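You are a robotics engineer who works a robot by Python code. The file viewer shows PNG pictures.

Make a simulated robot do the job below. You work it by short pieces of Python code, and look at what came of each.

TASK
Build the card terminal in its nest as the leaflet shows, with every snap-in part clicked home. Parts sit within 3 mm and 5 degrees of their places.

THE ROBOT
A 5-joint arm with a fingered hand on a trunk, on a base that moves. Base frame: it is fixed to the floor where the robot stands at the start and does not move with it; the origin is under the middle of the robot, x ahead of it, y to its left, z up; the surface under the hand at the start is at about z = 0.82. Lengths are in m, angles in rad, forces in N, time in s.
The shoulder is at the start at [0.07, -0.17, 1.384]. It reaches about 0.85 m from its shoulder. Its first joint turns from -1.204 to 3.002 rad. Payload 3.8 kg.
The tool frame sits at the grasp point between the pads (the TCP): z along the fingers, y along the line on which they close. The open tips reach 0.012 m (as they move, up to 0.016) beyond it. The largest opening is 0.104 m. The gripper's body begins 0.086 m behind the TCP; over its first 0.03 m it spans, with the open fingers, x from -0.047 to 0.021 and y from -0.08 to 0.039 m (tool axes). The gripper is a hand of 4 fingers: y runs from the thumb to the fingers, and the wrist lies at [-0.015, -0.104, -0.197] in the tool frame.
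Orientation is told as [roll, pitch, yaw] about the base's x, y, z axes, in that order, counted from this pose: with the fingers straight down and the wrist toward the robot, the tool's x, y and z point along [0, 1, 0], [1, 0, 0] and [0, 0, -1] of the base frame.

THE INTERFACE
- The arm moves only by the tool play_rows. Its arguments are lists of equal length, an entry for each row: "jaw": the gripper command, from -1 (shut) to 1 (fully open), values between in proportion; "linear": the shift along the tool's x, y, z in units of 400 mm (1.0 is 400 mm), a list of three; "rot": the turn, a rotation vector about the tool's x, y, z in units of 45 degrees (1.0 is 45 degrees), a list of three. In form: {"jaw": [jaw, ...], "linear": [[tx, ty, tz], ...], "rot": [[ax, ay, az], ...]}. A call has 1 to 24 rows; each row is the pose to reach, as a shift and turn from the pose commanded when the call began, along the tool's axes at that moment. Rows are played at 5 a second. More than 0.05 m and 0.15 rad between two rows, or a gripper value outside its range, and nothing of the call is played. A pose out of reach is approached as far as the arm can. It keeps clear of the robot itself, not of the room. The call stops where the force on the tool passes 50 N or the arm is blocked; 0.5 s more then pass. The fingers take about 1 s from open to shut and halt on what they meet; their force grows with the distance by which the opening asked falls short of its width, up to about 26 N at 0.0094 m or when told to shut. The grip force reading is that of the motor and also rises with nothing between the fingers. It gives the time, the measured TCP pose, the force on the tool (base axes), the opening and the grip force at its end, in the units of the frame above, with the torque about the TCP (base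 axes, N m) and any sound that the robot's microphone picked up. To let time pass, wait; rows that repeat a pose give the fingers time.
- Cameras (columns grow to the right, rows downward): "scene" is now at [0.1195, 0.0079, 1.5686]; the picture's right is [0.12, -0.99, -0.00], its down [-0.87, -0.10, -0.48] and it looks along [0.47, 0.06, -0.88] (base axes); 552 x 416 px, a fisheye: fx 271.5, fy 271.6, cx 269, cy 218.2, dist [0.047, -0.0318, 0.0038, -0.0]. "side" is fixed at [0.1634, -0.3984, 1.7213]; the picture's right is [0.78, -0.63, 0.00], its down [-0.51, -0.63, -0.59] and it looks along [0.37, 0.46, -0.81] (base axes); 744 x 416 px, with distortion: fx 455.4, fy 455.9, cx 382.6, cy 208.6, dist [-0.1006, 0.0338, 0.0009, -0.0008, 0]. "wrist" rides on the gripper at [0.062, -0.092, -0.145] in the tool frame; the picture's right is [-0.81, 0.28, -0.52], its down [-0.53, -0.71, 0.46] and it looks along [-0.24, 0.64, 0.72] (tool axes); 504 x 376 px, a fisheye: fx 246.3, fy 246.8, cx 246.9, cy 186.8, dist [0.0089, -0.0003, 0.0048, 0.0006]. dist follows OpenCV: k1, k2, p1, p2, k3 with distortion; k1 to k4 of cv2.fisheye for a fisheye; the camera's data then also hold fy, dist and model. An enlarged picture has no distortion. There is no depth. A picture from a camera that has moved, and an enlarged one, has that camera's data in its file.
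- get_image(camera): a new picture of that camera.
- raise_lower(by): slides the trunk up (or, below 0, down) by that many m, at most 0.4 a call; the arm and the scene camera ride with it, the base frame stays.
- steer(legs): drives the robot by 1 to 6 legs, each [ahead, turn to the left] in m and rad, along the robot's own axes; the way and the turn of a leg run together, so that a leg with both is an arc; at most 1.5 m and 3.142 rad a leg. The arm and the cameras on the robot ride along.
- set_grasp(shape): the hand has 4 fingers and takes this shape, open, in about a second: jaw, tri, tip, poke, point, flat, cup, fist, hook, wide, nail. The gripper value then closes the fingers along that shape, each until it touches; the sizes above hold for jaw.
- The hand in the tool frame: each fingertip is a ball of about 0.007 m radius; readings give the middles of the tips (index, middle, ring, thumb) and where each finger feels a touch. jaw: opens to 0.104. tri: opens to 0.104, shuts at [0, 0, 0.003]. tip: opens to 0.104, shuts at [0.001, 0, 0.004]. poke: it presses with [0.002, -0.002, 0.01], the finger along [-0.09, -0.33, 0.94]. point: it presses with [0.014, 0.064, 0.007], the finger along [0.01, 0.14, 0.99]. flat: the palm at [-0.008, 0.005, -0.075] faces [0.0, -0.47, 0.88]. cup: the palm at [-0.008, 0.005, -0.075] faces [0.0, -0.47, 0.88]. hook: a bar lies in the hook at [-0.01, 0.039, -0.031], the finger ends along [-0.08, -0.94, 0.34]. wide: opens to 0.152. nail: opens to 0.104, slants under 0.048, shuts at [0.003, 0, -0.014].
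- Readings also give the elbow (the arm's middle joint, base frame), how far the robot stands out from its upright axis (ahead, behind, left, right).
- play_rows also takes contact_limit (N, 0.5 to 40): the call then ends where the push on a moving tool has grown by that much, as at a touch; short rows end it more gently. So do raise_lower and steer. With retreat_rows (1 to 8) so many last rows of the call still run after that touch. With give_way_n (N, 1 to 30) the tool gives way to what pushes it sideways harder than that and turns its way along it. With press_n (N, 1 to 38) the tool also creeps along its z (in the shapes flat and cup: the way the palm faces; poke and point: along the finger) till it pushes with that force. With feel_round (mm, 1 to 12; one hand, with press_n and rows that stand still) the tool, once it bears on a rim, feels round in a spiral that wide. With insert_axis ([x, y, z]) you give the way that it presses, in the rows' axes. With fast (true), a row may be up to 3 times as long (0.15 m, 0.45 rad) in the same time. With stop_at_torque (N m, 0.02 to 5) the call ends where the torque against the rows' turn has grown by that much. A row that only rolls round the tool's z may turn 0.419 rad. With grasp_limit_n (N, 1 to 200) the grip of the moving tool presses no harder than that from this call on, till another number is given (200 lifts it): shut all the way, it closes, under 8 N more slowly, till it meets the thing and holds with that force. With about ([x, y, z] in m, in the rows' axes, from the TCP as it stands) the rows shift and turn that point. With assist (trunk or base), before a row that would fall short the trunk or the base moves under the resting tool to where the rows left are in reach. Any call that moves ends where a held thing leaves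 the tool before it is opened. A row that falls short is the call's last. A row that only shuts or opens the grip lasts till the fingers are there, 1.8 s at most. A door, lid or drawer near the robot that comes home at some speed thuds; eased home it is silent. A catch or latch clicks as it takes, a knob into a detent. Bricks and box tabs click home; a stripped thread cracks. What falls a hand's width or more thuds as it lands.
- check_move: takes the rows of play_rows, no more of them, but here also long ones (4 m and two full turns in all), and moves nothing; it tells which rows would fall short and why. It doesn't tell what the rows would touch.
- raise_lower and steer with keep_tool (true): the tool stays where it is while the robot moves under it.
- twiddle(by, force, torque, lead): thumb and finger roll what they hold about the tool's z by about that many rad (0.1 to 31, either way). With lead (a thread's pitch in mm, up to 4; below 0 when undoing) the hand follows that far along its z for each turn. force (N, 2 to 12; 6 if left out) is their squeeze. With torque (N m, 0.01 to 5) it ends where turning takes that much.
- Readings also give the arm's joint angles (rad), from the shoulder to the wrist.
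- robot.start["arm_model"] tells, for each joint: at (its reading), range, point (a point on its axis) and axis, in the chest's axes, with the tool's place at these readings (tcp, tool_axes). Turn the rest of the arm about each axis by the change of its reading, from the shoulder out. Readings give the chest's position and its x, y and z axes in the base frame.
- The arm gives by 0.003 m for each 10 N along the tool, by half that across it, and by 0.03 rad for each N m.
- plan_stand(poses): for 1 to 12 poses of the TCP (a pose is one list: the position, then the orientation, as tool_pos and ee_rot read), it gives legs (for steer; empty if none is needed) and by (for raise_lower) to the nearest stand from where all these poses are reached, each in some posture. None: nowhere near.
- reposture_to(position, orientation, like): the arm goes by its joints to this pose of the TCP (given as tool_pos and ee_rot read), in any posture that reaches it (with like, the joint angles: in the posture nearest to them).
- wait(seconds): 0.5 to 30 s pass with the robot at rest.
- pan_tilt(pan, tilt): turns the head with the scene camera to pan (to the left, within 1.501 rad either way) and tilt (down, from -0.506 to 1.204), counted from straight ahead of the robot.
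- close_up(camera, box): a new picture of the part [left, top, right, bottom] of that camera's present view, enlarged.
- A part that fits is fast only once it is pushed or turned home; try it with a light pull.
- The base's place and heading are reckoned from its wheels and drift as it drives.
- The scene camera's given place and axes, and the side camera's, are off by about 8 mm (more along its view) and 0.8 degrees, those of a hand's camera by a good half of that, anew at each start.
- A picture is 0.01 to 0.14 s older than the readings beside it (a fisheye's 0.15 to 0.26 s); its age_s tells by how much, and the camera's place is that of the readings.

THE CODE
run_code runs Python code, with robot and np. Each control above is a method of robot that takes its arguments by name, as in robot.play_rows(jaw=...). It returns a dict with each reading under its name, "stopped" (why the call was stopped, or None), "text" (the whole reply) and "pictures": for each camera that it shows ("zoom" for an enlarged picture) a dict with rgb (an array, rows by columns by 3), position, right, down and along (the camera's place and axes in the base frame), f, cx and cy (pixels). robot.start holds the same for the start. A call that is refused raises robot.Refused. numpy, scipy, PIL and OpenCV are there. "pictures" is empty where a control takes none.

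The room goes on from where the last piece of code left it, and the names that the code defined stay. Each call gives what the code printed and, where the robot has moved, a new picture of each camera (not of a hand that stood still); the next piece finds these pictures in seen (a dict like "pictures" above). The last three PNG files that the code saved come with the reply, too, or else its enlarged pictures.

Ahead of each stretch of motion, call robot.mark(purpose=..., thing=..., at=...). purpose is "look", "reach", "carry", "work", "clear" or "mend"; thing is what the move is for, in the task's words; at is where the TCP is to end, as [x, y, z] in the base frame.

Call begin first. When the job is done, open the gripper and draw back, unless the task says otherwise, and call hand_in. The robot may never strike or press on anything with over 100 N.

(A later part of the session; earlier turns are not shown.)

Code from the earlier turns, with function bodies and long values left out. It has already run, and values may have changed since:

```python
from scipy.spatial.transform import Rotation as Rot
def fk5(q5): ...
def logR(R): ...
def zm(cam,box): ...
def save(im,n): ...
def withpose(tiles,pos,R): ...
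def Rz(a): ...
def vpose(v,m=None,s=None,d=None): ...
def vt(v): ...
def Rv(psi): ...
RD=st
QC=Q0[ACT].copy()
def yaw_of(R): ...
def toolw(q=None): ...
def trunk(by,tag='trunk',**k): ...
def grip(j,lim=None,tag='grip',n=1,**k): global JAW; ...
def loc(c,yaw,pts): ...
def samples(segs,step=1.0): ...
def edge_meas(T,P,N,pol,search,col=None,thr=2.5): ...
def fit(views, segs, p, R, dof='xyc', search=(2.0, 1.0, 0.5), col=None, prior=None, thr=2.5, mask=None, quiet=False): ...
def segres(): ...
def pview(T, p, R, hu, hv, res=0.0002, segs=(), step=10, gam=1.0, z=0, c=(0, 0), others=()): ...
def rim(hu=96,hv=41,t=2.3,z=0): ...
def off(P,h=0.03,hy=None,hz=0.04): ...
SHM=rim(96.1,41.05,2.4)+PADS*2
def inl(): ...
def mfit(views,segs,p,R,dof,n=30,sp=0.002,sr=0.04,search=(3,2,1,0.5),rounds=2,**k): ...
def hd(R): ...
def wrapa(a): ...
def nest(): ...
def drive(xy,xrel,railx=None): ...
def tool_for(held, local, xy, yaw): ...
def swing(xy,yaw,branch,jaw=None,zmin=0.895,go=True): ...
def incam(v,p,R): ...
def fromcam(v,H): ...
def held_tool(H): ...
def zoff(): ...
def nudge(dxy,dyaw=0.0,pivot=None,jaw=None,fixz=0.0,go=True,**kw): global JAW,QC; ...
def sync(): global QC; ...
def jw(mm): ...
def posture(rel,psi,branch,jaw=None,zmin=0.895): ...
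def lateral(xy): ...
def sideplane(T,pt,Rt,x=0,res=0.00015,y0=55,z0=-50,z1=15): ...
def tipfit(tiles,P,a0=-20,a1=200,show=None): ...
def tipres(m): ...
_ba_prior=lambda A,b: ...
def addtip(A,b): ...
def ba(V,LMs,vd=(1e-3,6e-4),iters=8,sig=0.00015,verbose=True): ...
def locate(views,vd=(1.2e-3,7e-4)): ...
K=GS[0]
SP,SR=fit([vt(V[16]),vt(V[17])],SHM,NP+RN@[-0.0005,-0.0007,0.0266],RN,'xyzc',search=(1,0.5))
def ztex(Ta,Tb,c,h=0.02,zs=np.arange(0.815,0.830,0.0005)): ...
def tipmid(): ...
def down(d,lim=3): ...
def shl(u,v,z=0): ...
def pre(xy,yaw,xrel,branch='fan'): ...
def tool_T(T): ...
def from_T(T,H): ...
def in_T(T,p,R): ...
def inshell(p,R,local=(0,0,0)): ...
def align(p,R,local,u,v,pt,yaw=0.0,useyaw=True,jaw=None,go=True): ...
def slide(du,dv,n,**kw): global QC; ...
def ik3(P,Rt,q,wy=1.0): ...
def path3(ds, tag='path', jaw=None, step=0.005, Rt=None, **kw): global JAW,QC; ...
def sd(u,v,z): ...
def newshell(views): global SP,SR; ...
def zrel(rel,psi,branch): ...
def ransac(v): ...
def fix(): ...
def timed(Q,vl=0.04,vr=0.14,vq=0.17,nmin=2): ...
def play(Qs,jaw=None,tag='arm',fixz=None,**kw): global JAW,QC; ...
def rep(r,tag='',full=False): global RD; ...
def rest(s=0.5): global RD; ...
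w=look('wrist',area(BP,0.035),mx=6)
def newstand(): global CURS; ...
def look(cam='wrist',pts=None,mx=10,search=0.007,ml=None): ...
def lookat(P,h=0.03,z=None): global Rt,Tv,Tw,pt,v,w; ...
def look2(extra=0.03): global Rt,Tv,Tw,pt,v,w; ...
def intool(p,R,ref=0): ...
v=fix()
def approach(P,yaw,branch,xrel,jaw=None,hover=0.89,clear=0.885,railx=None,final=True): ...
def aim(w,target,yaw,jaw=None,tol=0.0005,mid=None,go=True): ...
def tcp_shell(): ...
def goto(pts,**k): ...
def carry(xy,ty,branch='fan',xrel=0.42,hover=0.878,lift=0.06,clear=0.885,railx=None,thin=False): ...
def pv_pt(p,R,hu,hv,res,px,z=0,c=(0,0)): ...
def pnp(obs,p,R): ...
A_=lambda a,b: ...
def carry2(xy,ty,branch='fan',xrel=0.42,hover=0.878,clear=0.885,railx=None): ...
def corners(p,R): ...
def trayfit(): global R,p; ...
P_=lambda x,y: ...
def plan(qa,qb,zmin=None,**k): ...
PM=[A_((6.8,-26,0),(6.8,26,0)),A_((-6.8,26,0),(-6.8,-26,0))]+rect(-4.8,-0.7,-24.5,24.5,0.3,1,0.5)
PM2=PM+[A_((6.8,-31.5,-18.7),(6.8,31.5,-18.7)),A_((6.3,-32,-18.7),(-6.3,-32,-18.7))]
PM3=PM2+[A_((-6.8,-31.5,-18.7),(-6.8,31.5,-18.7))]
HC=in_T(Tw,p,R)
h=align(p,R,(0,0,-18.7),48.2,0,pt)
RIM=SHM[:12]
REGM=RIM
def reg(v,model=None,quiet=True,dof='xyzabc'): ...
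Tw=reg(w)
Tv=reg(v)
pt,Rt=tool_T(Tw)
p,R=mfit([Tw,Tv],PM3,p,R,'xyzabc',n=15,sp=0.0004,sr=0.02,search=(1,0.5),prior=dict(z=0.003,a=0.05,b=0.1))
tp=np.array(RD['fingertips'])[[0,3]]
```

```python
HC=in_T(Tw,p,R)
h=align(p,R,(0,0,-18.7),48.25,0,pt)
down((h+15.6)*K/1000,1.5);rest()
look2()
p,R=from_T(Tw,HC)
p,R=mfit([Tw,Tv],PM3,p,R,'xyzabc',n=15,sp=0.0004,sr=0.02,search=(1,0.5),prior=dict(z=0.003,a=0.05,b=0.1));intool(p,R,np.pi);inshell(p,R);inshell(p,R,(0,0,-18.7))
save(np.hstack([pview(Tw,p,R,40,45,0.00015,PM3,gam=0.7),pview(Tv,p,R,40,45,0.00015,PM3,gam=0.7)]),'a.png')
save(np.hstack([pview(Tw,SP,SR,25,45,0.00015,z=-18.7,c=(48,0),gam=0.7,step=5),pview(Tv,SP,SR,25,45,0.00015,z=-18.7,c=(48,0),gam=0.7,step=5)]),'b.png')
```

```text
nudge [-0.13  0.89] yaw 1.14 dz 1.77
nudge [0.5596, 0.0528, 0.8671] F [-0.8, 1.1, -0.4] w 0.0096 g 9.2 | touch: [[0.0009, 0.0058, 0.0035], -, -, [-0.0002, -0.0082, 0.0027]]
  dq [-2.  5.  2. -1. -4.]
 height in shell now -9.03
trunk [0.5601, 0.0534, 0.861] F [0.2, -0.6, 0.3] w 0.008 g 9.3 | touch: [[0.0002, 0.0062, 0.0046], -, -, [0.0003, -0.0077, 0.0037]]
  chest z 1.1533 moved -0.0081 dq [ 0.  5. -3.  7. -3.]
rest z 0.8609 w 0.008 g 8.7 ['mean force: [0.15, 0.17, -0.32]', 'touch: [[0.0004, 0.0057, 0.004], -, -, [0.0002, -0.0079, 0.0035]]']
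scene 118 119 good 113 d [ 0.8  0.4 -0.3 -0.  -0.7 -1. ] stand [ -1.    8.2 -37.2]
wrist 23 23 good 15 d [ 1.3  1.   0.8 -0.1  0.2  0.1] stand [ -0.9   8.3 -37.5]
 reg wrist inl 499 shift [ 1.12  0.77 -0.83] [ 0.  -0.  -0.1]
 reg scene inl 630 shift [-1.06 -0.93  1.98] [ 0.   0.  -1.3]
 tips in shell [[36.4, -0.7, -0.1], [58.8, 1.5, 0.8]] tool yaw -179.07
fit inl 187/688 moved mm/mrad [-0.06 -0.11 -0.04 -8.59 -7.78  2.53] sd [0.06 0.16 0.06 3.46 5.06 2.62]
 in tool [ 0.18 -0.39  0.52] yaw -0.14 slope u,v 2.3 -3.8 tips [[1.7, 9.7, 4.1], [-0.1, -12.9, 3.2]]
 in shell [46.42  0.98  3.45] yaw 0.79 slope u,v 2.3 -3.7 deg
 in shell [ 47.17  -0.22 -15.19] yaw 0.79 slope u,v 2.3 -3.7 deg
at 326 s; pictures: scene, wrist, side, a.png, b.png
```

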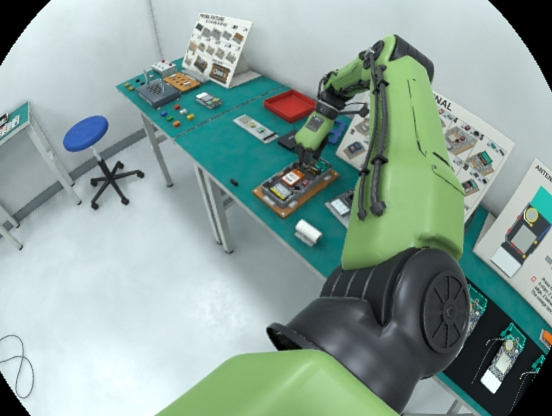

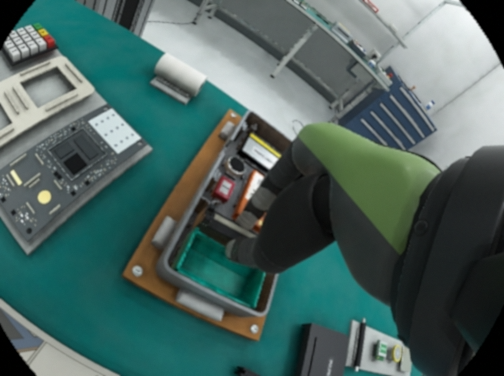

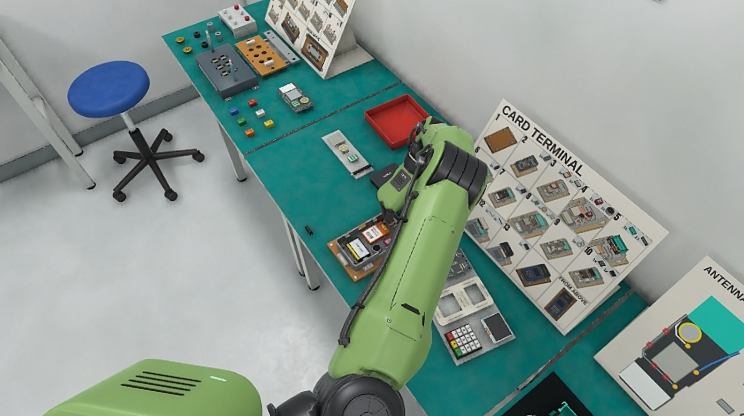

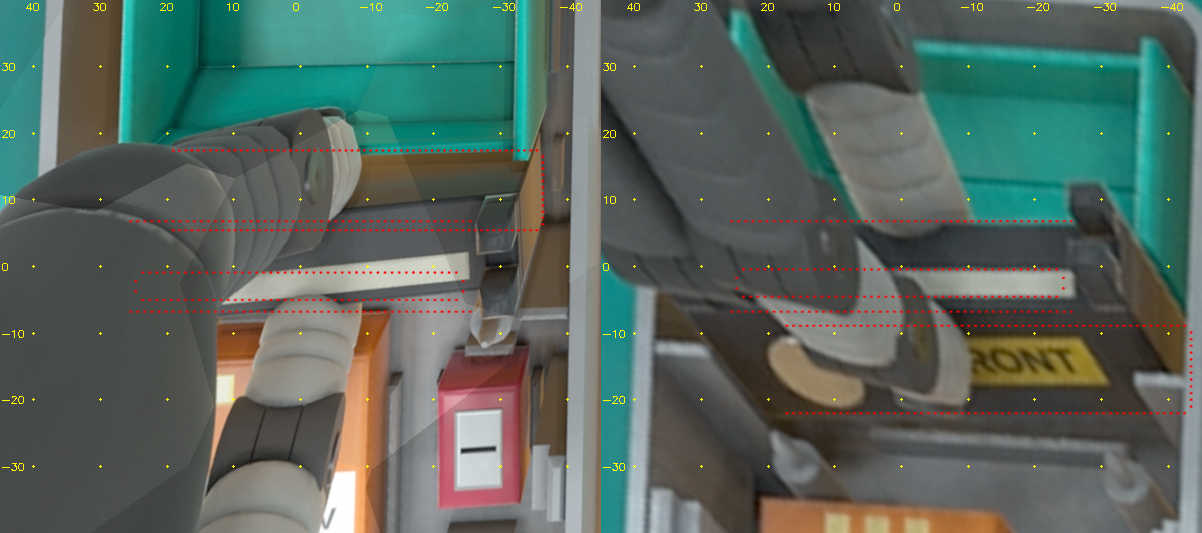

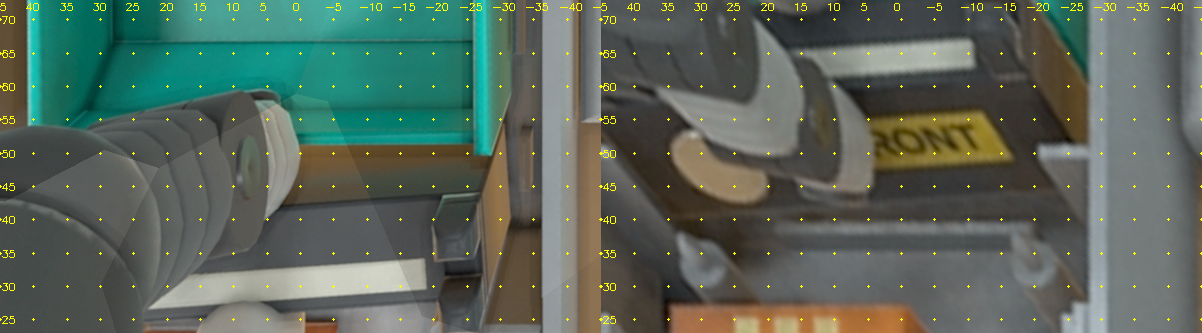

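```python
def reg(v,model=None,quiet=True,dof='xyzabc'):
    T=vt(v);M=REGM if model is None else model;best=(-1,)
    sc=v['cam']!='wrist';pr=dict(x=0.002,y=0.002,z=0.0001 if sc else 0.001,a=0.0004,b=0.0003,c=0.002)
    for d in ([(0,0,0),(1,0,0),(-1,0,0),(0,1,0),(0,-1,0)] if sc else [(0,0,0),(1.5,0,-1),(-1.5,0,1),(0,1.2,0),(0,-1.2,0),(1.5,0,1),(-1.5,0,-1),(0,0,-1.5),(0,0,1.5),(1.5,1,-1)]):
        try: q=fit([T],M,SP+SR@np.array(d)/1000,SR,dof,search=(1.2,0.8,0.5),prior=pr,quiet=True)
        except Exception as e: continue
        if inl()>best[0]: best=(inl(),)+q
    p,R=best[1:]
    D=SR@R.T;pc,Rc=vpose(v);print(' reg',v['cam'],'inl',best[0],'shift',np.round(SR.T@(p-SP)*1000,2),np.round(logR(SR.T@R)*1000,1))
    return withpose(v['tiles'],SP+D@(pc-p),D@Rc)
Tv=reg(v)
def heldfit(M,HC,piv=(0,0,-3),yaws=(-0.1,-0.05,0,0.05,0.1),bs=(0,),as_=(0,),views=None,**k):
    p0,R0h=from_T(Tw,HC);res=[];views=views or [Tw,Tv];pv=np.array(piv)*K/1000
    for b in bs:
      for a in as_:
        for yw in yaws:
            R1=Rz(yw)@R0h@Rot.from_rotvec([a,b,0]).as_matrix();p1=p0+R0h@pv-R1@pv
            try: q=mfit(views,M,p1,R1,'xyzabc',n=5,sp=0.0005,sr=0.03,search=(1.5,1,0.5),rounds=1,quiet=True,**k)
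            except Exception as e: continue
            res.append((inl(),)+q)
    res.sort(key=lambda x:-x[0]);print([r[0] for r in res])
    return mfit(views,M,res[0][1],res[0][2],'xyzabc',n=15,sp=0.0004,sr=0.02,search=(1,0.5),**k)
PM4=PM+PM3[-1:]+PM2[-1:]
p,R=heldfit(PM4,HC,as_=(-0.05,0,0.05));intool(p,R,np.pi)
for L in [(0,0,0),(0,0,-18.7),(0,32,-18.7),(0,-32,-18.7)]: inshell(p,R,L)
save(np.hstack([pview(Tw,p,R,40,45,0.00015,PM3,gam=0.7),pview(Tv,p,R,40,45,0.00015,PM3,gam=0.7)]),'a.png')
```

```text
reg scene inl 576 shift [ 0.07  0.18 -0.01] [ 0.1  0.1 -0.6]
[226, 194, 180, 170, 166, 146, 146, 117, 116, 108, 104, 93, 85, 85, 79]
fit inl 247/562 moved mm/mrad [ 0.01 -0.    0.01 -0.06  0.48  0.09] sd [0.05 0.11 0.06 3.47 6.53 2.64]
 in tool [ 0.83 -0.94  0.51] yaw 3.07 slope u,v 2.3 -0.0 tips [[1.7, 9.7, 4.1], [-0.1, -12.9, 3.2]]
 in shell [46.97  0.34  3.47] yaw 4.00 slope u,v 2.3 0.0 deg
 in shell [ 47.73   0.41 -15.22] yaw 4.00 slope u,v 2.3 0.0 deg
 in shell [ 45.5   32.33 -15.2 ] yaw 4.00 slope u,v 2.3 0.0 deg
 in shell [ 49.96 -31.51 -15.24] yaw 4.00 slope u,v 2.3 0.0 deg
at 326 s; pictures: a.png
```

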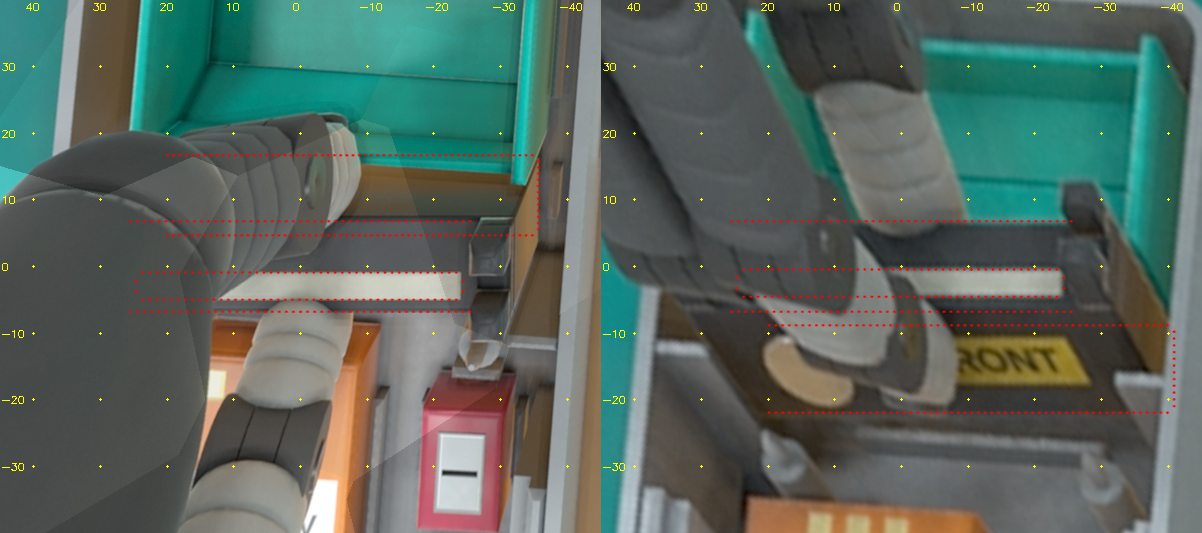

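```python
HC=in_T(Tw,p,R)
def trim(p,R,local,u,v,yaw=0.0,dz=0.0,gain=1.0,**k):
    B=p+R@(np.array(local)*K/1000);dy=gain*wrapa(hd(SR)+np.radians(yaw)-hd(R));d=shl(u,v)-B;d[2]=0
    d=d+(Rz(dy)-np.eye(3))@np.r_[(pt-B)[:2],0];d[2]=dz/1000;print('trim',np.round(d*1000,2),np.degrees(dy))
    return path3([d],Rt=Rv(yaw_of(fk5(QC)[1])+dy),**k)
trim(p,R,(0,0,-18.7),48.15,0,gain=0.9);rest()
look2()
p,R=heldfit(PM4,HC,yaws=(-0.08,-0.04,0,0.04),bs=(-0.05,0));intool(p,R,np.pi)
for L in [(0,0,0),(0,0,-18.7),(0,32,-18.7),(0,-32,-18.7)]: inshell(p,R,L)
save(np.hstack([pview(Tw,p,R,40,45,0.00015,PM3,gam=0.7),pview(Tv,p,R,40,45,0.00015,PM3,gam=0.7)]),'a.png')
```

```text
trim [ 0.46 -0.32  0.  ] -3.5995242348266023
tilt max 0.2 1 rows
path [0.5593, 0.0519, 0.8603] F [0.5, 0.4, 0.3] w 0.0079 g 8.9 | touch: [[0.0014, 0.006, 0.0045], -, -, [-0.0001, -0.0084, 0.0045]]
  dq [-2.  6.  0.  7.  1.] chest z 1.1535
rest z 0.8602 w 0.0079 g 8.7 ['mean force: [0.25, 0.09, 0.64]', 'touch: [[0.001, 0.0063, 0.0034], -, -, [-0.0007, -0.0081, 0.0038]]']
scene 116 115 good 108 d [ 0.9  0.5 -0.4 -0.  -0.8 -1.1] stand [ -1.4   8.4 -37.4]
wrist 11 11 good 5 d [ 1.8  0.1  0.8  0.5 -0.1 -0.7] stand [ -1.2   8.5 -37. ]
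 reg wrist inl 511 shift [ 1.01  0.79 -0.88] [ 0.  -0.  -1.5]
 reg scene inl 553 shift [-0.01  0.14 -0.01] [ 0.1  0.1 -0.7]
 tips in shell [[35.7, -0.8, -0.0], [58.2, 0.0, 0.7]] tool yaw 177.44
[280, 270, 209, 201, 195, 181, 138, 130]
fit inl 251/562 moved mm/mrad [ 0.    0.    0.01 -0.19  0.42  0.31] sd [0.04 0.11 0.05 3.37 5.61 2.55]
 in tool [ 0.83 -0.87  0.6 ] yaw 3.21 slope u,v 2.1 -0.4 tips [[1.7, 9.7, 4.1], [-0.1, -12.9, 3.2]]
 in shell [46.24 -0.37  3.38] yaw 0.65 slope u,v 2.1 -0.3 deg
 in shell [ 46.93  -0.47 -15.31] yaw 0.65 slope u,v 2.1 -0.3 deg
 in shell [ 46.57  31.52 -15.5 ] yaw 0.65 slope u,v 2.1 -0.3 deg
 in shell [ 47.28 -32.47 -15.12] yaw 0.65 slope u,v 2.1 -0.3 deg
at 327 s; pictures: scene, wrist, side, a.png
```

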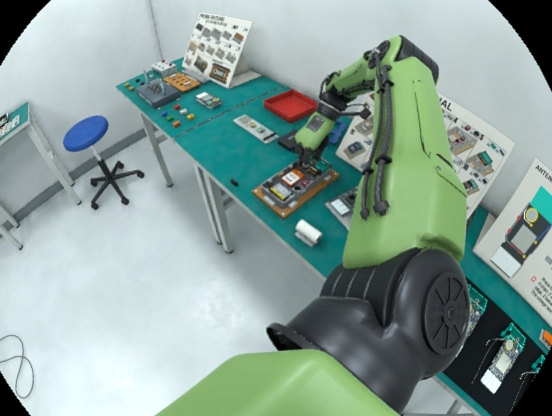

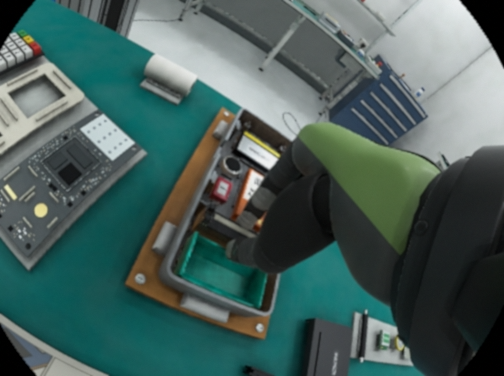

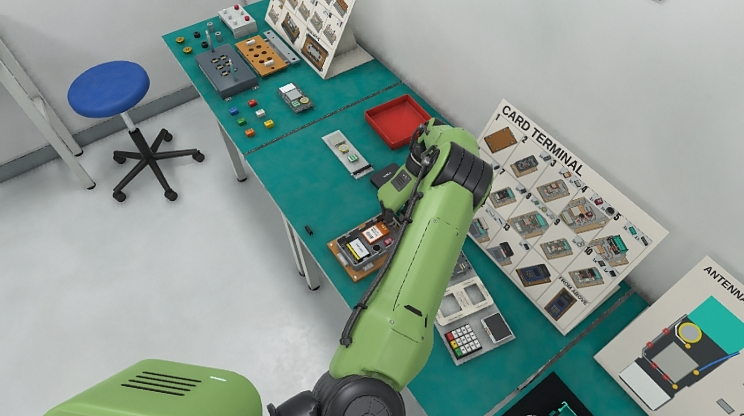

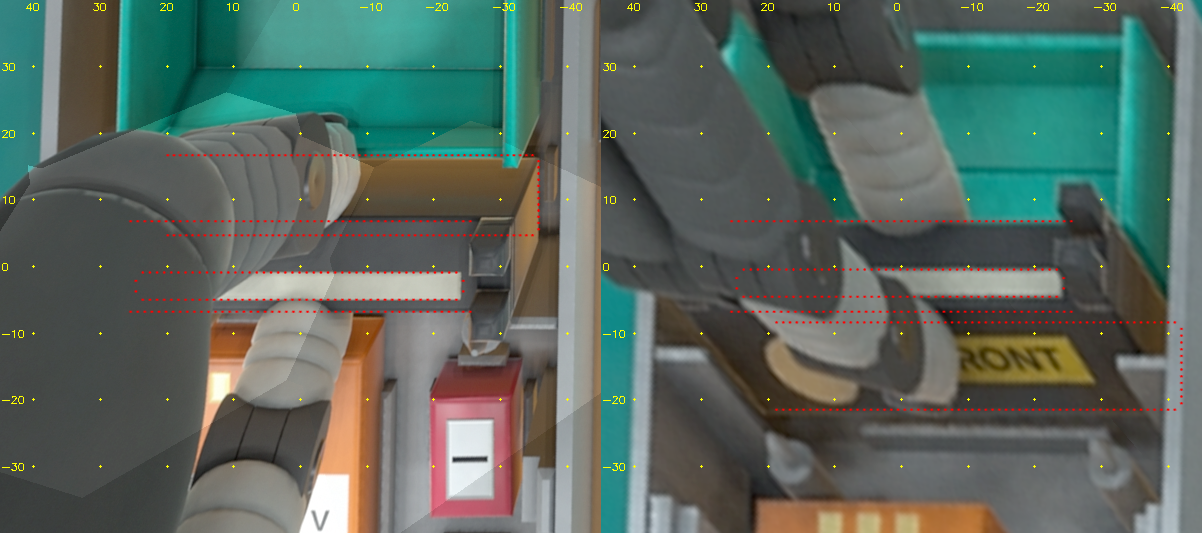

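```python
HC=in_T(Tw,p,R)
path3([sd(1.3,0.25,0.2)]);rest()
look2()
p,R=heldfit(PM4,HC,yaws=(-0.06,-0.03,0,0.03),bs=(-0.05,0));intool(p,R,np.pi)
for L in [(0,0,0),(0,0,-18.7),(0,32,-18.7),(0,-32,-18.7)]: inshell(p,R,L)
save(np.hstack([pview(Tw,p,R,40,45,0.00015,PM3,gam=0.7),pview(Tv,p,R,40,45,0.00015,PM3,gam=0.7)]),'a.png')
```

```text
tilt max 0.1 1 rows
path [0.5612, 0.0524, 0.8611] F [-0.6, 0.0, -0.2] w 0.0076 g 9.5 | touch: [[0.0011, 0.0057, 0.004], -, -, [0.0013, -0.0083, 0.003]]
  dq [-2.  5. -2.  7. -2.] chest z 1.1534
rest z 0.861 w 0.0076 g 8.9 ['mean force: [0.18, -0.2, -0.12]', 'touch: [[0.0013, 0.0057, 0.0044], -, -, [0.0016, -0.0078, 0.003]]']
scene 114 116 good 108 d [ 1.   0.4 -0.3 -0.  -0.7 -1. ] stand [ -1.    8.2 -37.2]
wrist 13 11 good 6 d [ 1.3  0.8  0.3  0.3 -0.4 -0.4] stand [ -1.3   8.1 -37.1]
 reg wrist inl 538 shift [ 1.03  0.9  -0.81] [ 0.  -0.1 -0.8]
 reg scene inl 563 shift [ 0.09  0.19 -0.01] [ 0.1  0.1 -0.7]
 tips in shell [[37.5, -0.9, -0.2], [59.6, -1.5, 0.2]] tool yaw 177.41
[275, 275, 260, 229, 207, 171, 149, 135]
fit inl 265/562 moved mm/mrad [-0.   -0.   -0.    0.01 -0.35  0.02] sd [0.04 0.1  0.05 3.32 5.25 2.49]
 in tool [ 0.85 -0.94  0.61] yaw 0.53 slope u,v 2.0 -0.7 tips [[1.7, 9.7, 4.1], [1.3, -12.6, 3.6]]
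 in shell [48.06 -0.57  3.19] yaw -2.06 slope u,v 2.0 -0.6 deg
 in shell [ 48.71  -0.8  -15.5 ] yaw -2.06 slope u,v 2.0 -0.6 deg
 in shell [ 49.87  31.18 -15.85] yaw -2.06 slope u,v 2.0 -0.6 deg
 in shell [ 47.55 -32.77 -15.15] yaw -2.06 slope u,v 2.0 -0.6 deg
at 328 s; pictures: scene, wrist, side, a.png
```

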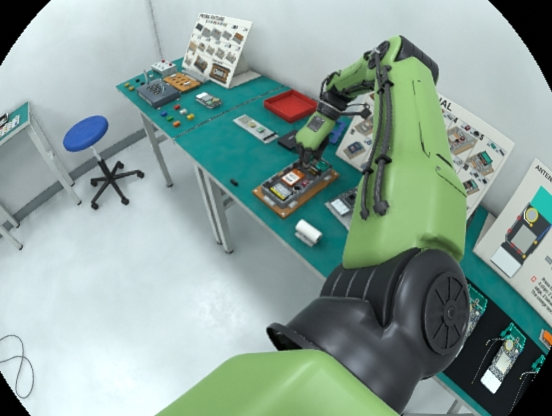

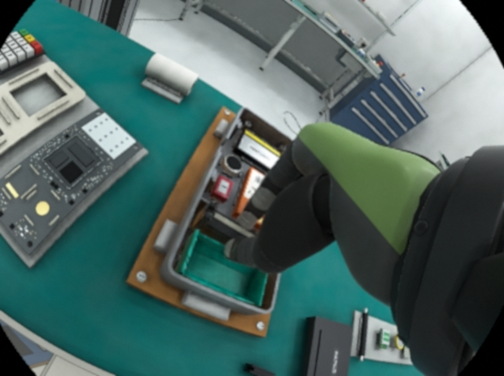

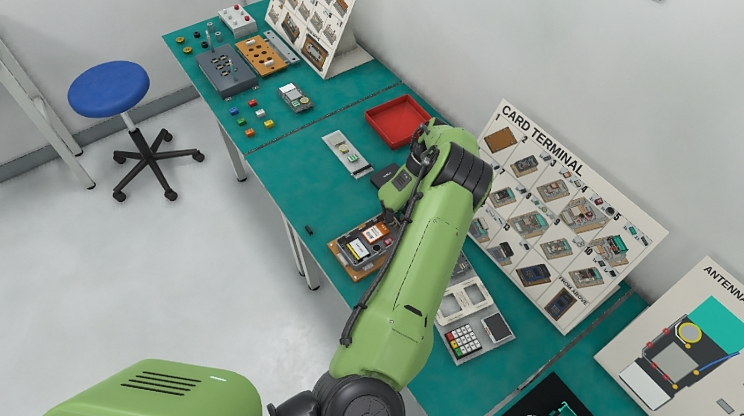

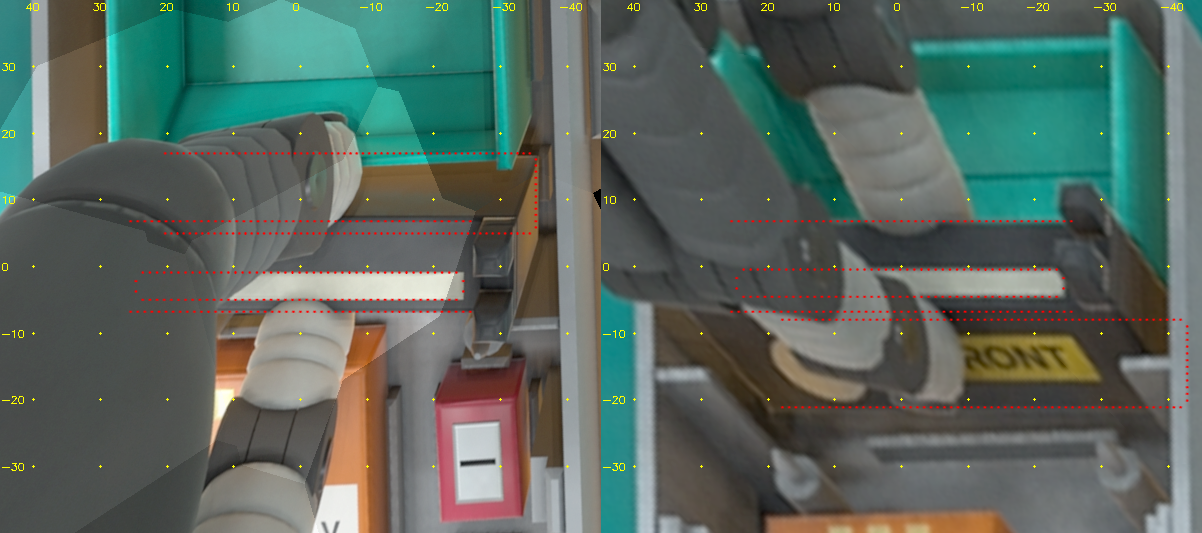

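```python
HC=in_T(Tw,p,R)
trim(p,R,(0,0,-18.7),48.3,-0.1,yaw=-0.7,dz=-0.2);rest()
look2()
p,R=heldfit(PM4,HC,yaws=(-0.03,0,0.03,0.06),bs=(-0.05,0));intool(p,R,np.pi)
for L in [(0,0,0),(0,0,-18.7),(0,32,-18.7),(0,-32,-18.7)]: inshell(p,R,L)
save(np.hstack([pview(Tw,p,R,40,45,0.00015,PM3,gam=0.7),pview(Tv,p,R,40,45,0.00015,PM3,gam=0.7)]),'a.png')
```

```text
trim [-0.41  0.7  -0.2 ] 1.3557827195211662
tilt max 0.1 1 rows
path [0.561, 0.0536, 0.8594] F [-0.1, 0.0, 0.2] w 0.0076 g 9.4 | touch: [[0.0013, 0.006, 0.0036], -, -, [0.0014, -0.0077, 0.0039]]
  dq [ 1.  3.  1. -1.  0.] chest z 1.1535
rest z 0.8594 w 0.0076 g 8.8 ['mean force: [-0.05, -0.1, -0.01]', 'touch: [[0.0011, 0.006, 0.0042], -, -, [0.0008, -0.0081, 0.0035]]']
scene 118 117 good 110 d [ 0.9  0.4 -0.3 -0.  -0.7 -1. ] stand [ -1.    8.2 -37.2]
wrist 10 12 good 6 d [ 2.2 -0.4  0.2 -0.5 -0.9 -0.1] stand [ -1.7   7.3 -37.1]
 reg wrist inl 535 shift [ 1.04  0.77 -0.83] [ 0.  -0.  -1.4]
 reg scene inl 565 shift [ 0.09  0.18 -0.01] [ 0.1  0.1 -0.5]
 tips in shell [[37.2, 0.2, -0.7], [59.3, -0.0, -0.2]] tool yaw 178.44
[267, 252, 240, 202, 183, 162, 147, 121]
fit inl 249/562 moved mm/mrad [ 0.    0.   -0.   -0.17 -0.15 -0.03] sd [0.04 0.11 0.06 3.58 5.47 2.59]
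 in tool [ 1.37 -0.94  0.64] yaw -0.55 slope u,v 2.2 -0.7 tips [[1.7, 9.7, 4.1], [1.3, -12.6, 3.6]]
 in shell [47.74  0.24  2.75] yaw -2.12 slope u,v 2.2 -0.7 deg
 in shell [ 48.44  -0.01 -15.93] yaw -2.12 slope u,v 2.2 -0.7 deg
 in shell [ 49.63  31.97 -16.31] yaw -2.12 slope u,v 2.2 -0.7 deg
 in shell [ 47.24 -31.98 -15.55] yaw -2.12 slope u,v 2.2 -0.7 deg
at 329 s; pictures: scene, wrist, side, a.png
```

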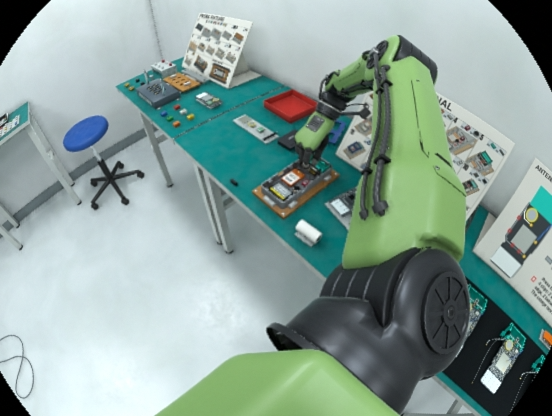

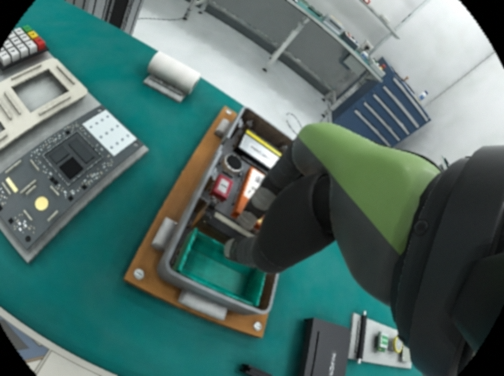

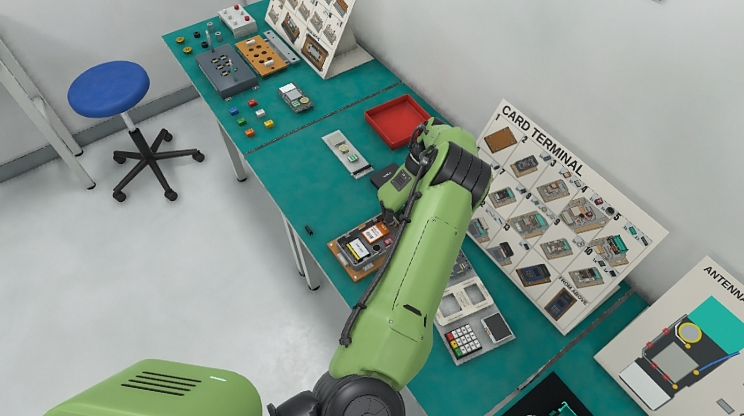

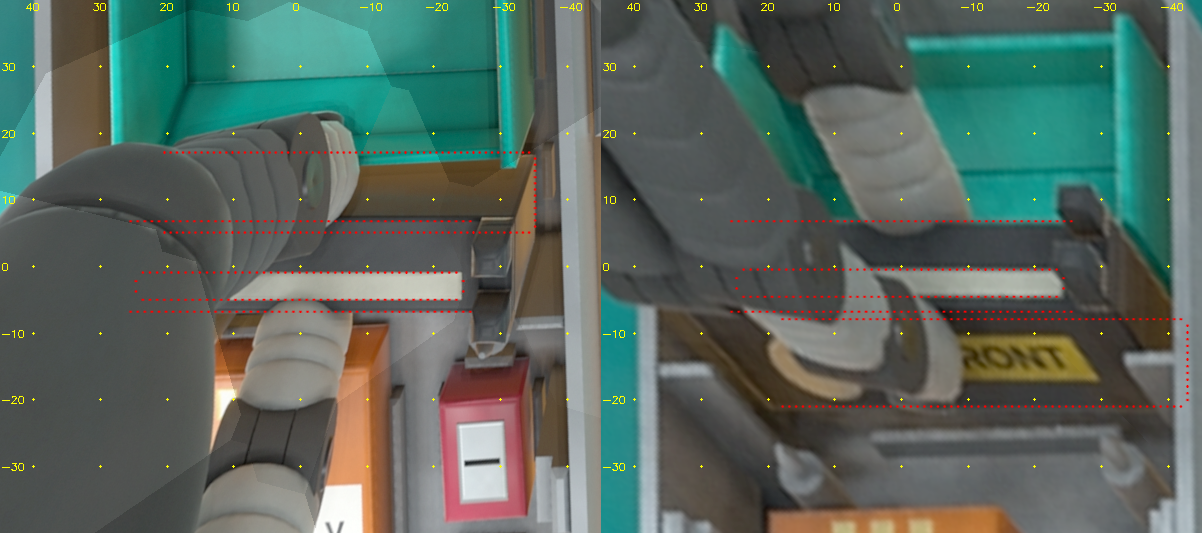

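```python
HC=in_T(Tw,p,R)
trim(p,R,(0,0,-18.7),48.2,0,yaw=-0.2,dz=0.2);rest()
look2()
p,R=heldfit(PM4,HC,yaws=(-0.03,0,0.03,0.06),bs=(-0.05,0));intool(p,R,np.pi)
for L in [(0,0,0),(0,0,-18.7),(0,32,-18.7),(0,-32,-18.7)]: B_=inshell(p,R,L)
B_=inshell(p,R,(0,0,-18.7));yy=np.degrees(wrapa(hd(R)-hd(SR)))
if abs(B_[0]-48.15)+abs(yy)*0.33<0.65 and abs(B_[1])<0.7:
    robot.mark(purpose='clear',thing='printer',at=toolw()[0].tolist())
    grip(jw(17),n=2);rest();look2()
    p,R=mfit([Tw,Tv],PM,shl(48.1,0,-4.3),SR.copy(),'xyzabc',n=25,sp=0.0015,sr=0.06);inshell(p,R)
save(np.hstack([pview(Tw,p,R,40,45,0.00015,PM3,gam=0.7),pview(Tv,p,R,40,45,0.00015,PM3,gam=0.7)]),'a.png')
```

```text
trim [-0.3  -0.01  0.2 ] 1.9152296466526406
tilt max 0.2 1 rows
path [0.5608, 0.0541, 0.8619] F [0.8, 0.2, -0.3] w 0.0076 g 9.4 | touch: [[0.0008, 0.0058, 0.0041], -, -, [0.0013, -0.0082, 0.003]]
  dq [ 1.  4. -1.  5. -1.] chest z 1.1535
rest z 0.8619 w 0.0086 g 9.3 ['mean force: [-0.05, 0.13, -0.16]', 'touch: [[0.0006, 0.007, 0.0037], -, -, [0.0009, -0.0069, 0.0029]]']
scene 119 120 good 112 d [ 0.8  0.4 -0.3 -0.  -0.7 -1. ] stand [ -0.9   8.2 -37.1]
wrist 23 24 good 15 d [ 1.   0.9  0.3 -0.3  0.3  0.9] stand [ -1.3   8.4 -36.7]
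 reg wrist inl 512 shift [ 1.14  0.77 -0.73] [ 0.  -0.1 -0. ]
 reg scene inl 558 shift [ 0.12  0.22 -0.02] [ 0.1  0.1 -0.7]
 tips in shell [[35.7, 1.1, -0.1], [59.4, 0.5, 0.4]] tool yaw -179.57
[272, 268, 234, 227, 207, 187, 174, 171]
fit inl 253/562 moved mm/mrad [-0.    0.01 -0.   -0.52  0.25  0.39] sd [0.04 0.12 0.05 3.65 5.8  2.61]
 in tool [ 2.97 -0.78  0.3 ] yaw 0.03 slope u,v 3.2 -0.4 tips [[0.5, 11.3, 4.1], [1.3, -12.6, 3.6]]
 in shell [47.73 -1.22  3.65] yaw 0.46 slope u,v 3.2 -0.4 deg
 in shell [ 48.77  -1.34 -15.02] yaw 0.46 slope u,v 3.2 -0.4 deg
 in shell [ 48.53  30.66 -15.23] yaw 0.46 slope u,v 3.2 -0.4 deg
 in shell [ 49.01 -33.33 -14.8 ] yaw 0.46 slope u,v 3.2 -0.4 deg
 in shell [ 48.77  -1.34 -15.02] yaw 0.46 slope u,v 3.2 -0.4 deg
at 330 s; pictures: scene, wrist, side, a.png
```

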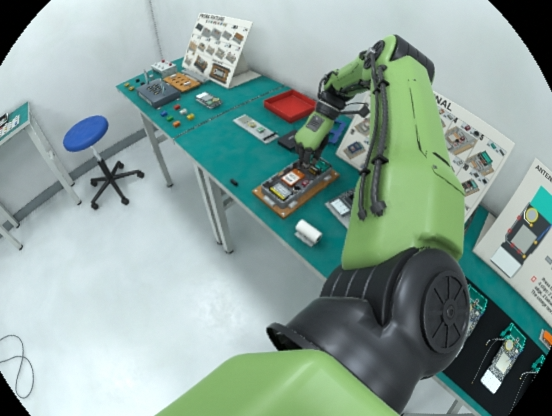

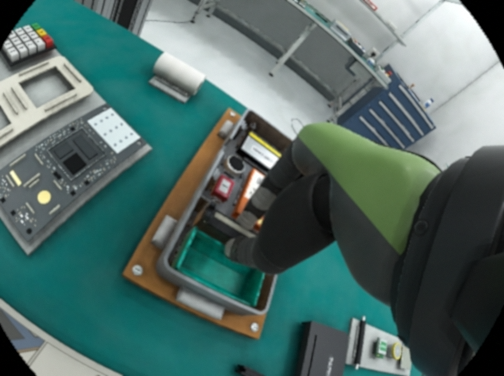

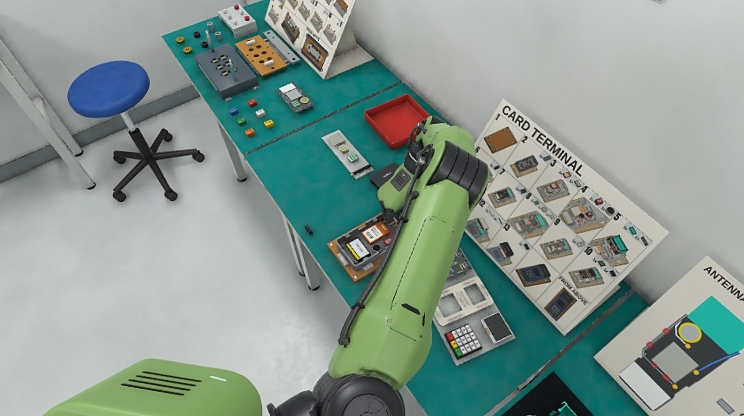

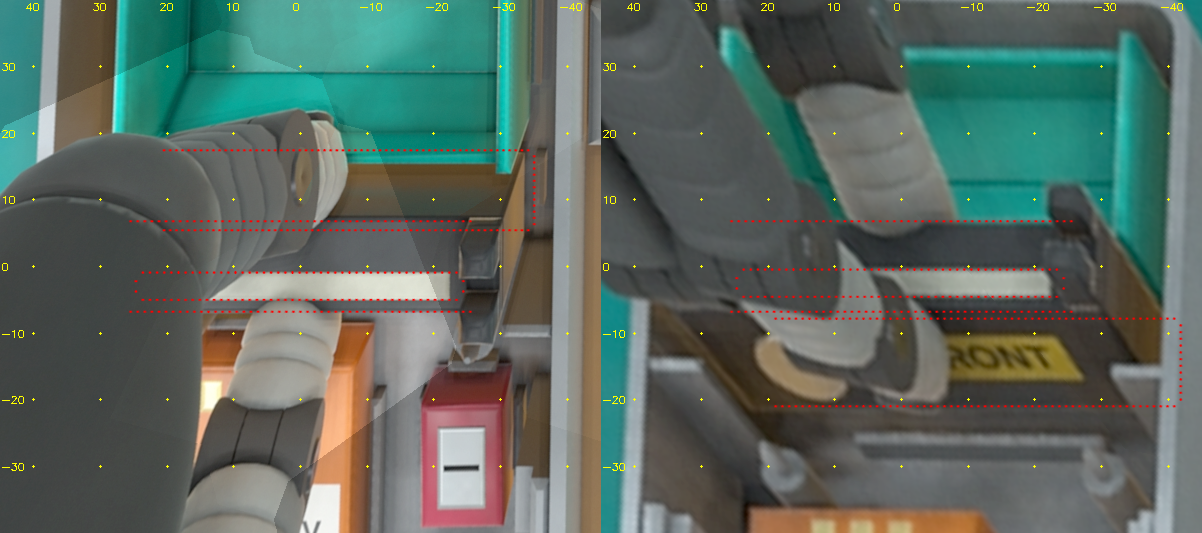

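```python
path3([sd(-0.35,-0.55,-0.5)])
robot.mark(purpose='clear',thing='printer',at=toolw()[0].tolist())
grip(jw(17),n=2);rest();look2()
p,R=mfit([Tw,Tv],PM,shl(48.1,0,-4.3),SR.copy(),'xyzabc',n=25,sp=0.0015,sr=0.06);inshell(p,R)
save(np.hstack([pview(Tw,p,R,40,45,0.00015,PM3,gam=0.7),pview(Tv,p,R,40,45,0.00015,PM3,gam=0.7)]),'a.png')
```

```text
tilt max 0.1 1 rows
path [0.5598, 0.0515, 0.8613] F [-0.3, -1.2, -0.9] w 0.0086 g 9.2 | touch: [[0.0016, 0.0069, 0.0043], -, -, [0.001, -0.0081, 0.0032]]
  dq [ 2.  2. -1.  5. -0.] chest z 1.1535
grip [0.5594, 0.0512, 0.8611] F [-0.2, -0.6, 0.1] w 0.0156 g 0.1 | mean force: [-0.14, -0.16, 0.03]
  tips [[0.8, 15.4, 3.2], [-8.8, -5.2, -47.1], [-24.9, -7.4, -55.0], [0.5, -17.2, 2.5]]
rest z 0.8609 w 0.0156 g 0.1 ['mean force: [0.11, 0.37, -0.1]']
scene 118 118 good 112 d [ 0.7  0.4 -0.3 -0.  -0.7 -1. ] stand [ -1.    8.2 -37.3]
wrist 23 25 good 16 d [ 0.6  1.4 -0.6  0.4 -0.4 -1. ] stand [ -0.6   8.1 -37.6]
 reg wrist inl 511 shift [ 1.16  0.74 -0.71] [ 0.1 -0.1 -1.1]
 reg scene inl 567 shift [ 0.08  0.16 -0.01] [ 0.1  0.1 -0.6]
 tips in shell [[31.3, -0.4, 0.0], [63.6, 0.2, 0.6]] tool yaw -179.54
fit inl 232/412 moved mm/mrad [ 0.01  0.    0.03  1.68 -4.34 -1.08] sd [0.04 0.21 0.06 4.55 9.98 3.15]
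 in shell [48.05 -2.54 -3.04] yaw 0.32 slope u,v 3.2 0.3 deg
at 334 s; pictures: scene, wrist, side, a.png
```

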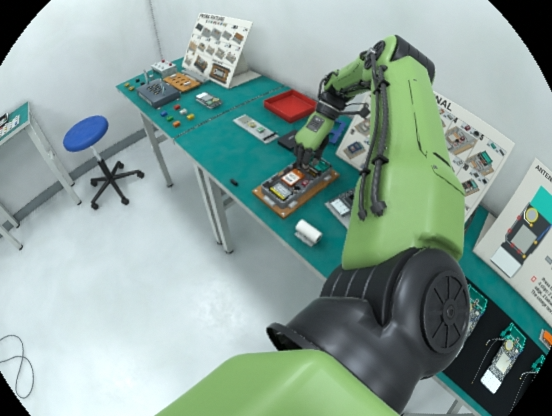

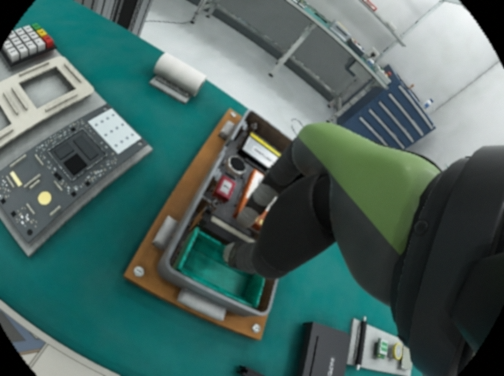

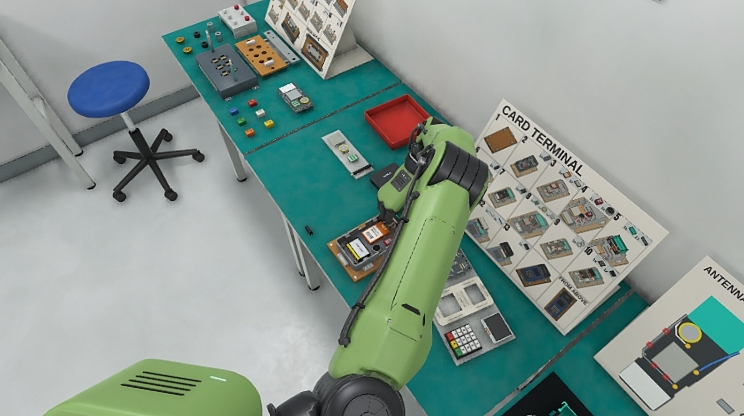

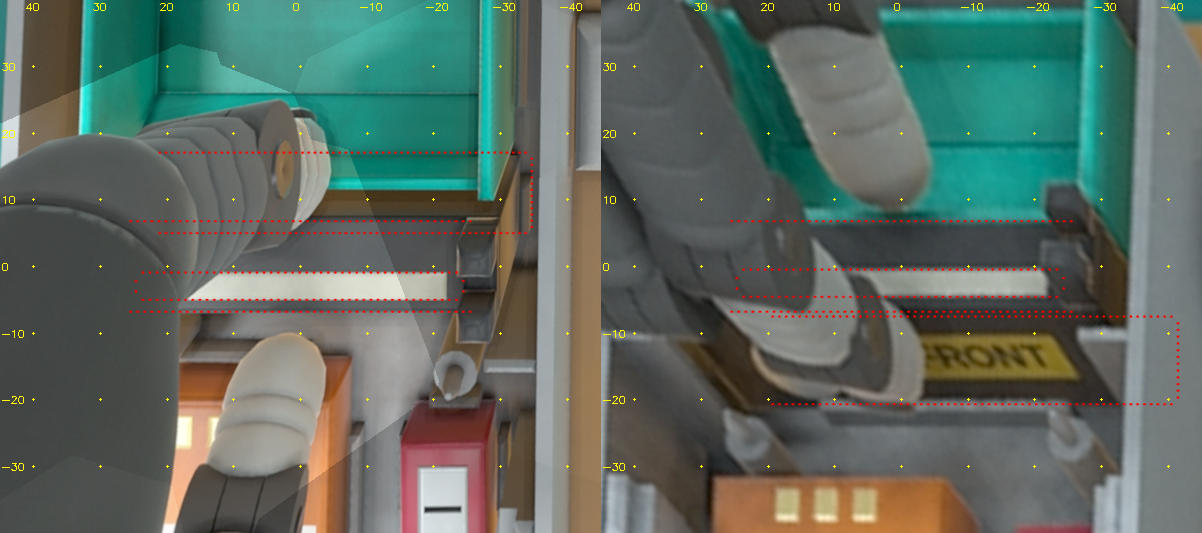

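```python
p,R=fit([Tw,Tv],PM,p+SR@[0,0.0025,0],R,'xyzabc',search=(1,0.5));inshell(p,R)
robot.mark(purpose='work',thing='printer',at=(toolw()[0]+[0,0,0.004]).tolist())
trunk(0.009);grip(-1,9)
r=down(0.013,12);rest();look2()
p,R=mfit([Tw,Tv],PM,shl(48.1,0,-4),SR.copy(),'xyzabc',n=10,sp=0.0006,sr=0.03);inshell(p,R)
save(np.hstack([pview(Tw,p,R,40,45,0.00015,PM3,gam=0.7),pview(Tv,p,R,40,45,0.00015,PM3,gam=0.7)]),'a.png')
```

```text
fit inl 236/412 moved mm/mrad [-0.03  0.05 -0.01 -1.03 -0.37  0.83] sd [0.04 0.16 0.06 4.61 9.66 3.21]
 in shell [48.02 -0.01 -3.06] yaw 0.37 slope u,v 3.2 0.2 deg
trunk [0.56, 0.0533, 0.8679] F [0.6, -0.4, -1.6] w 0.0156 g 0.0 
  chest z 1.1598 moved 0.0063 dq [ 5.  2. -1. 10.  1.]
grip [0.56, 0.0533, 0.8682] F [-0.7, -0.3, 0.0] w 0.0003 g 9.1 | mean force: [-0.08, -0.06, 0.25]
  tips [[2.3, 4.5, 3.8], [-8.8, -3.9, -48.8], [-24.9, -7.2, -56.4], [-0.1, -7.0, 3.6]]
trunk [0.561, 0.0529, 0.8645] F [-1.3, -0.9, 2.1] w 0.0003 g 7.8 | heard: snap | stopped: contact
  chest z 1.1484 moved -0.0114 dq [  7.   5. -12.  23.   7.]
rest z 0.8645 w 0.0003 g 6.3 ['mean force: [-1.27, -0.44, 2.86]']
scene 120 121 good 114 d [ 0.7  0.4 -0.3 -0.  -0.8 -1.1] stand [ -1.2   8.3 -37.4]
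wrist 22 24 good 15 d [ 0.  -1.3  0.4 -0.2  0.2  0.2] stand [ -1.2   8.2 -37.2]
 reg wrist inl 540 shift [ 1.25  0.71 -0.68] [ 0.1 -0.1 -0.3]
 reg scene inl 555 shift [ 0.13  0.2  -0.03] [ 0.1  0.1 -1.5]
 tips in shell [[43.1, 0.9, 2.5], [53.0, 2.9, 2.4]] tool yaw -179.54
fit inl 204/412 moved mm/mrad [ 0.    0.02 -0.    0.36 -0.85 -0.49] sd [0.05 0.16 0.06 3.65 9.95 2.91]
 in shell [47.85  0.16 -2.96] yaw 0.28 slope u,v 3.3 0.2 deg
at 338 s; pictures: scene, wrist, side, a.png
```

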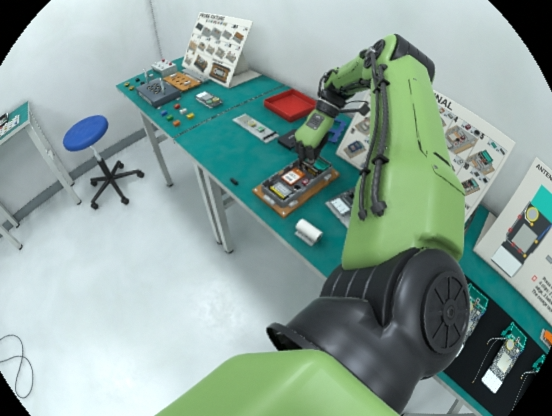

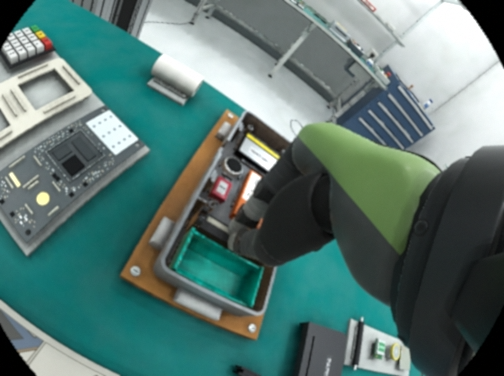

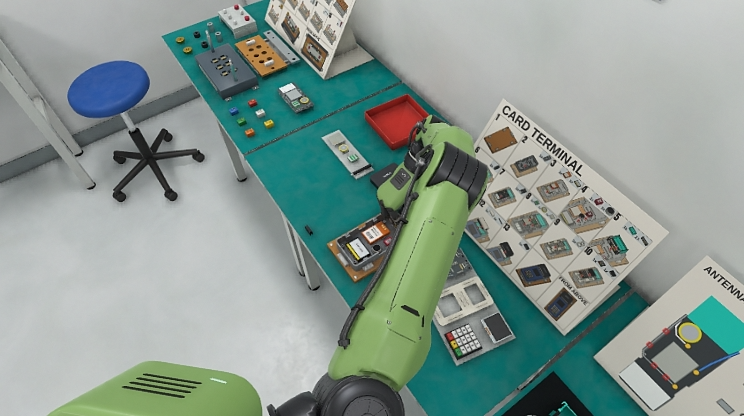

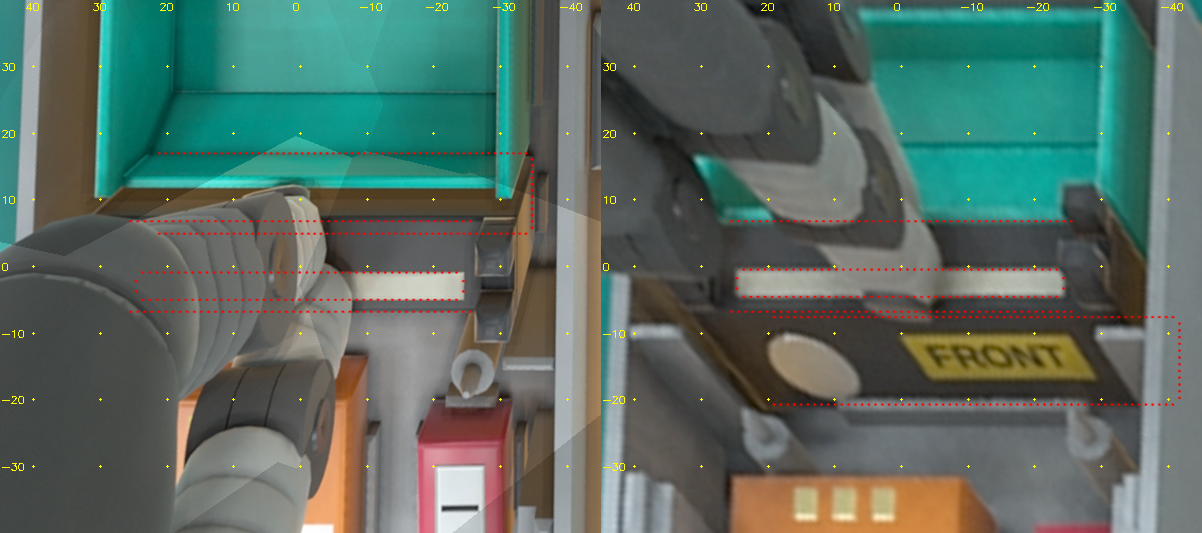

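```python
from PIL import Image
ims=[zm('side',[436,180,486,230])['rgb'],zm('side',[292,215,322,245])['rgb'],zm('side',[397,178,427,208])['rgb']]
save(np.hstack(ims),'a.png')
ims=[zm('wrist',[225,350,265,376])['rgb'],zm('scene',[222,172,246,196])['rgb']]
print([i.shape for i in ims])
save(ims[0],'b.png');save(ims[1],'c.png')
```

```text
[(504, 504, 3), (552, 552, 3)]
at 338 s; pictures: b.png, c.png
```

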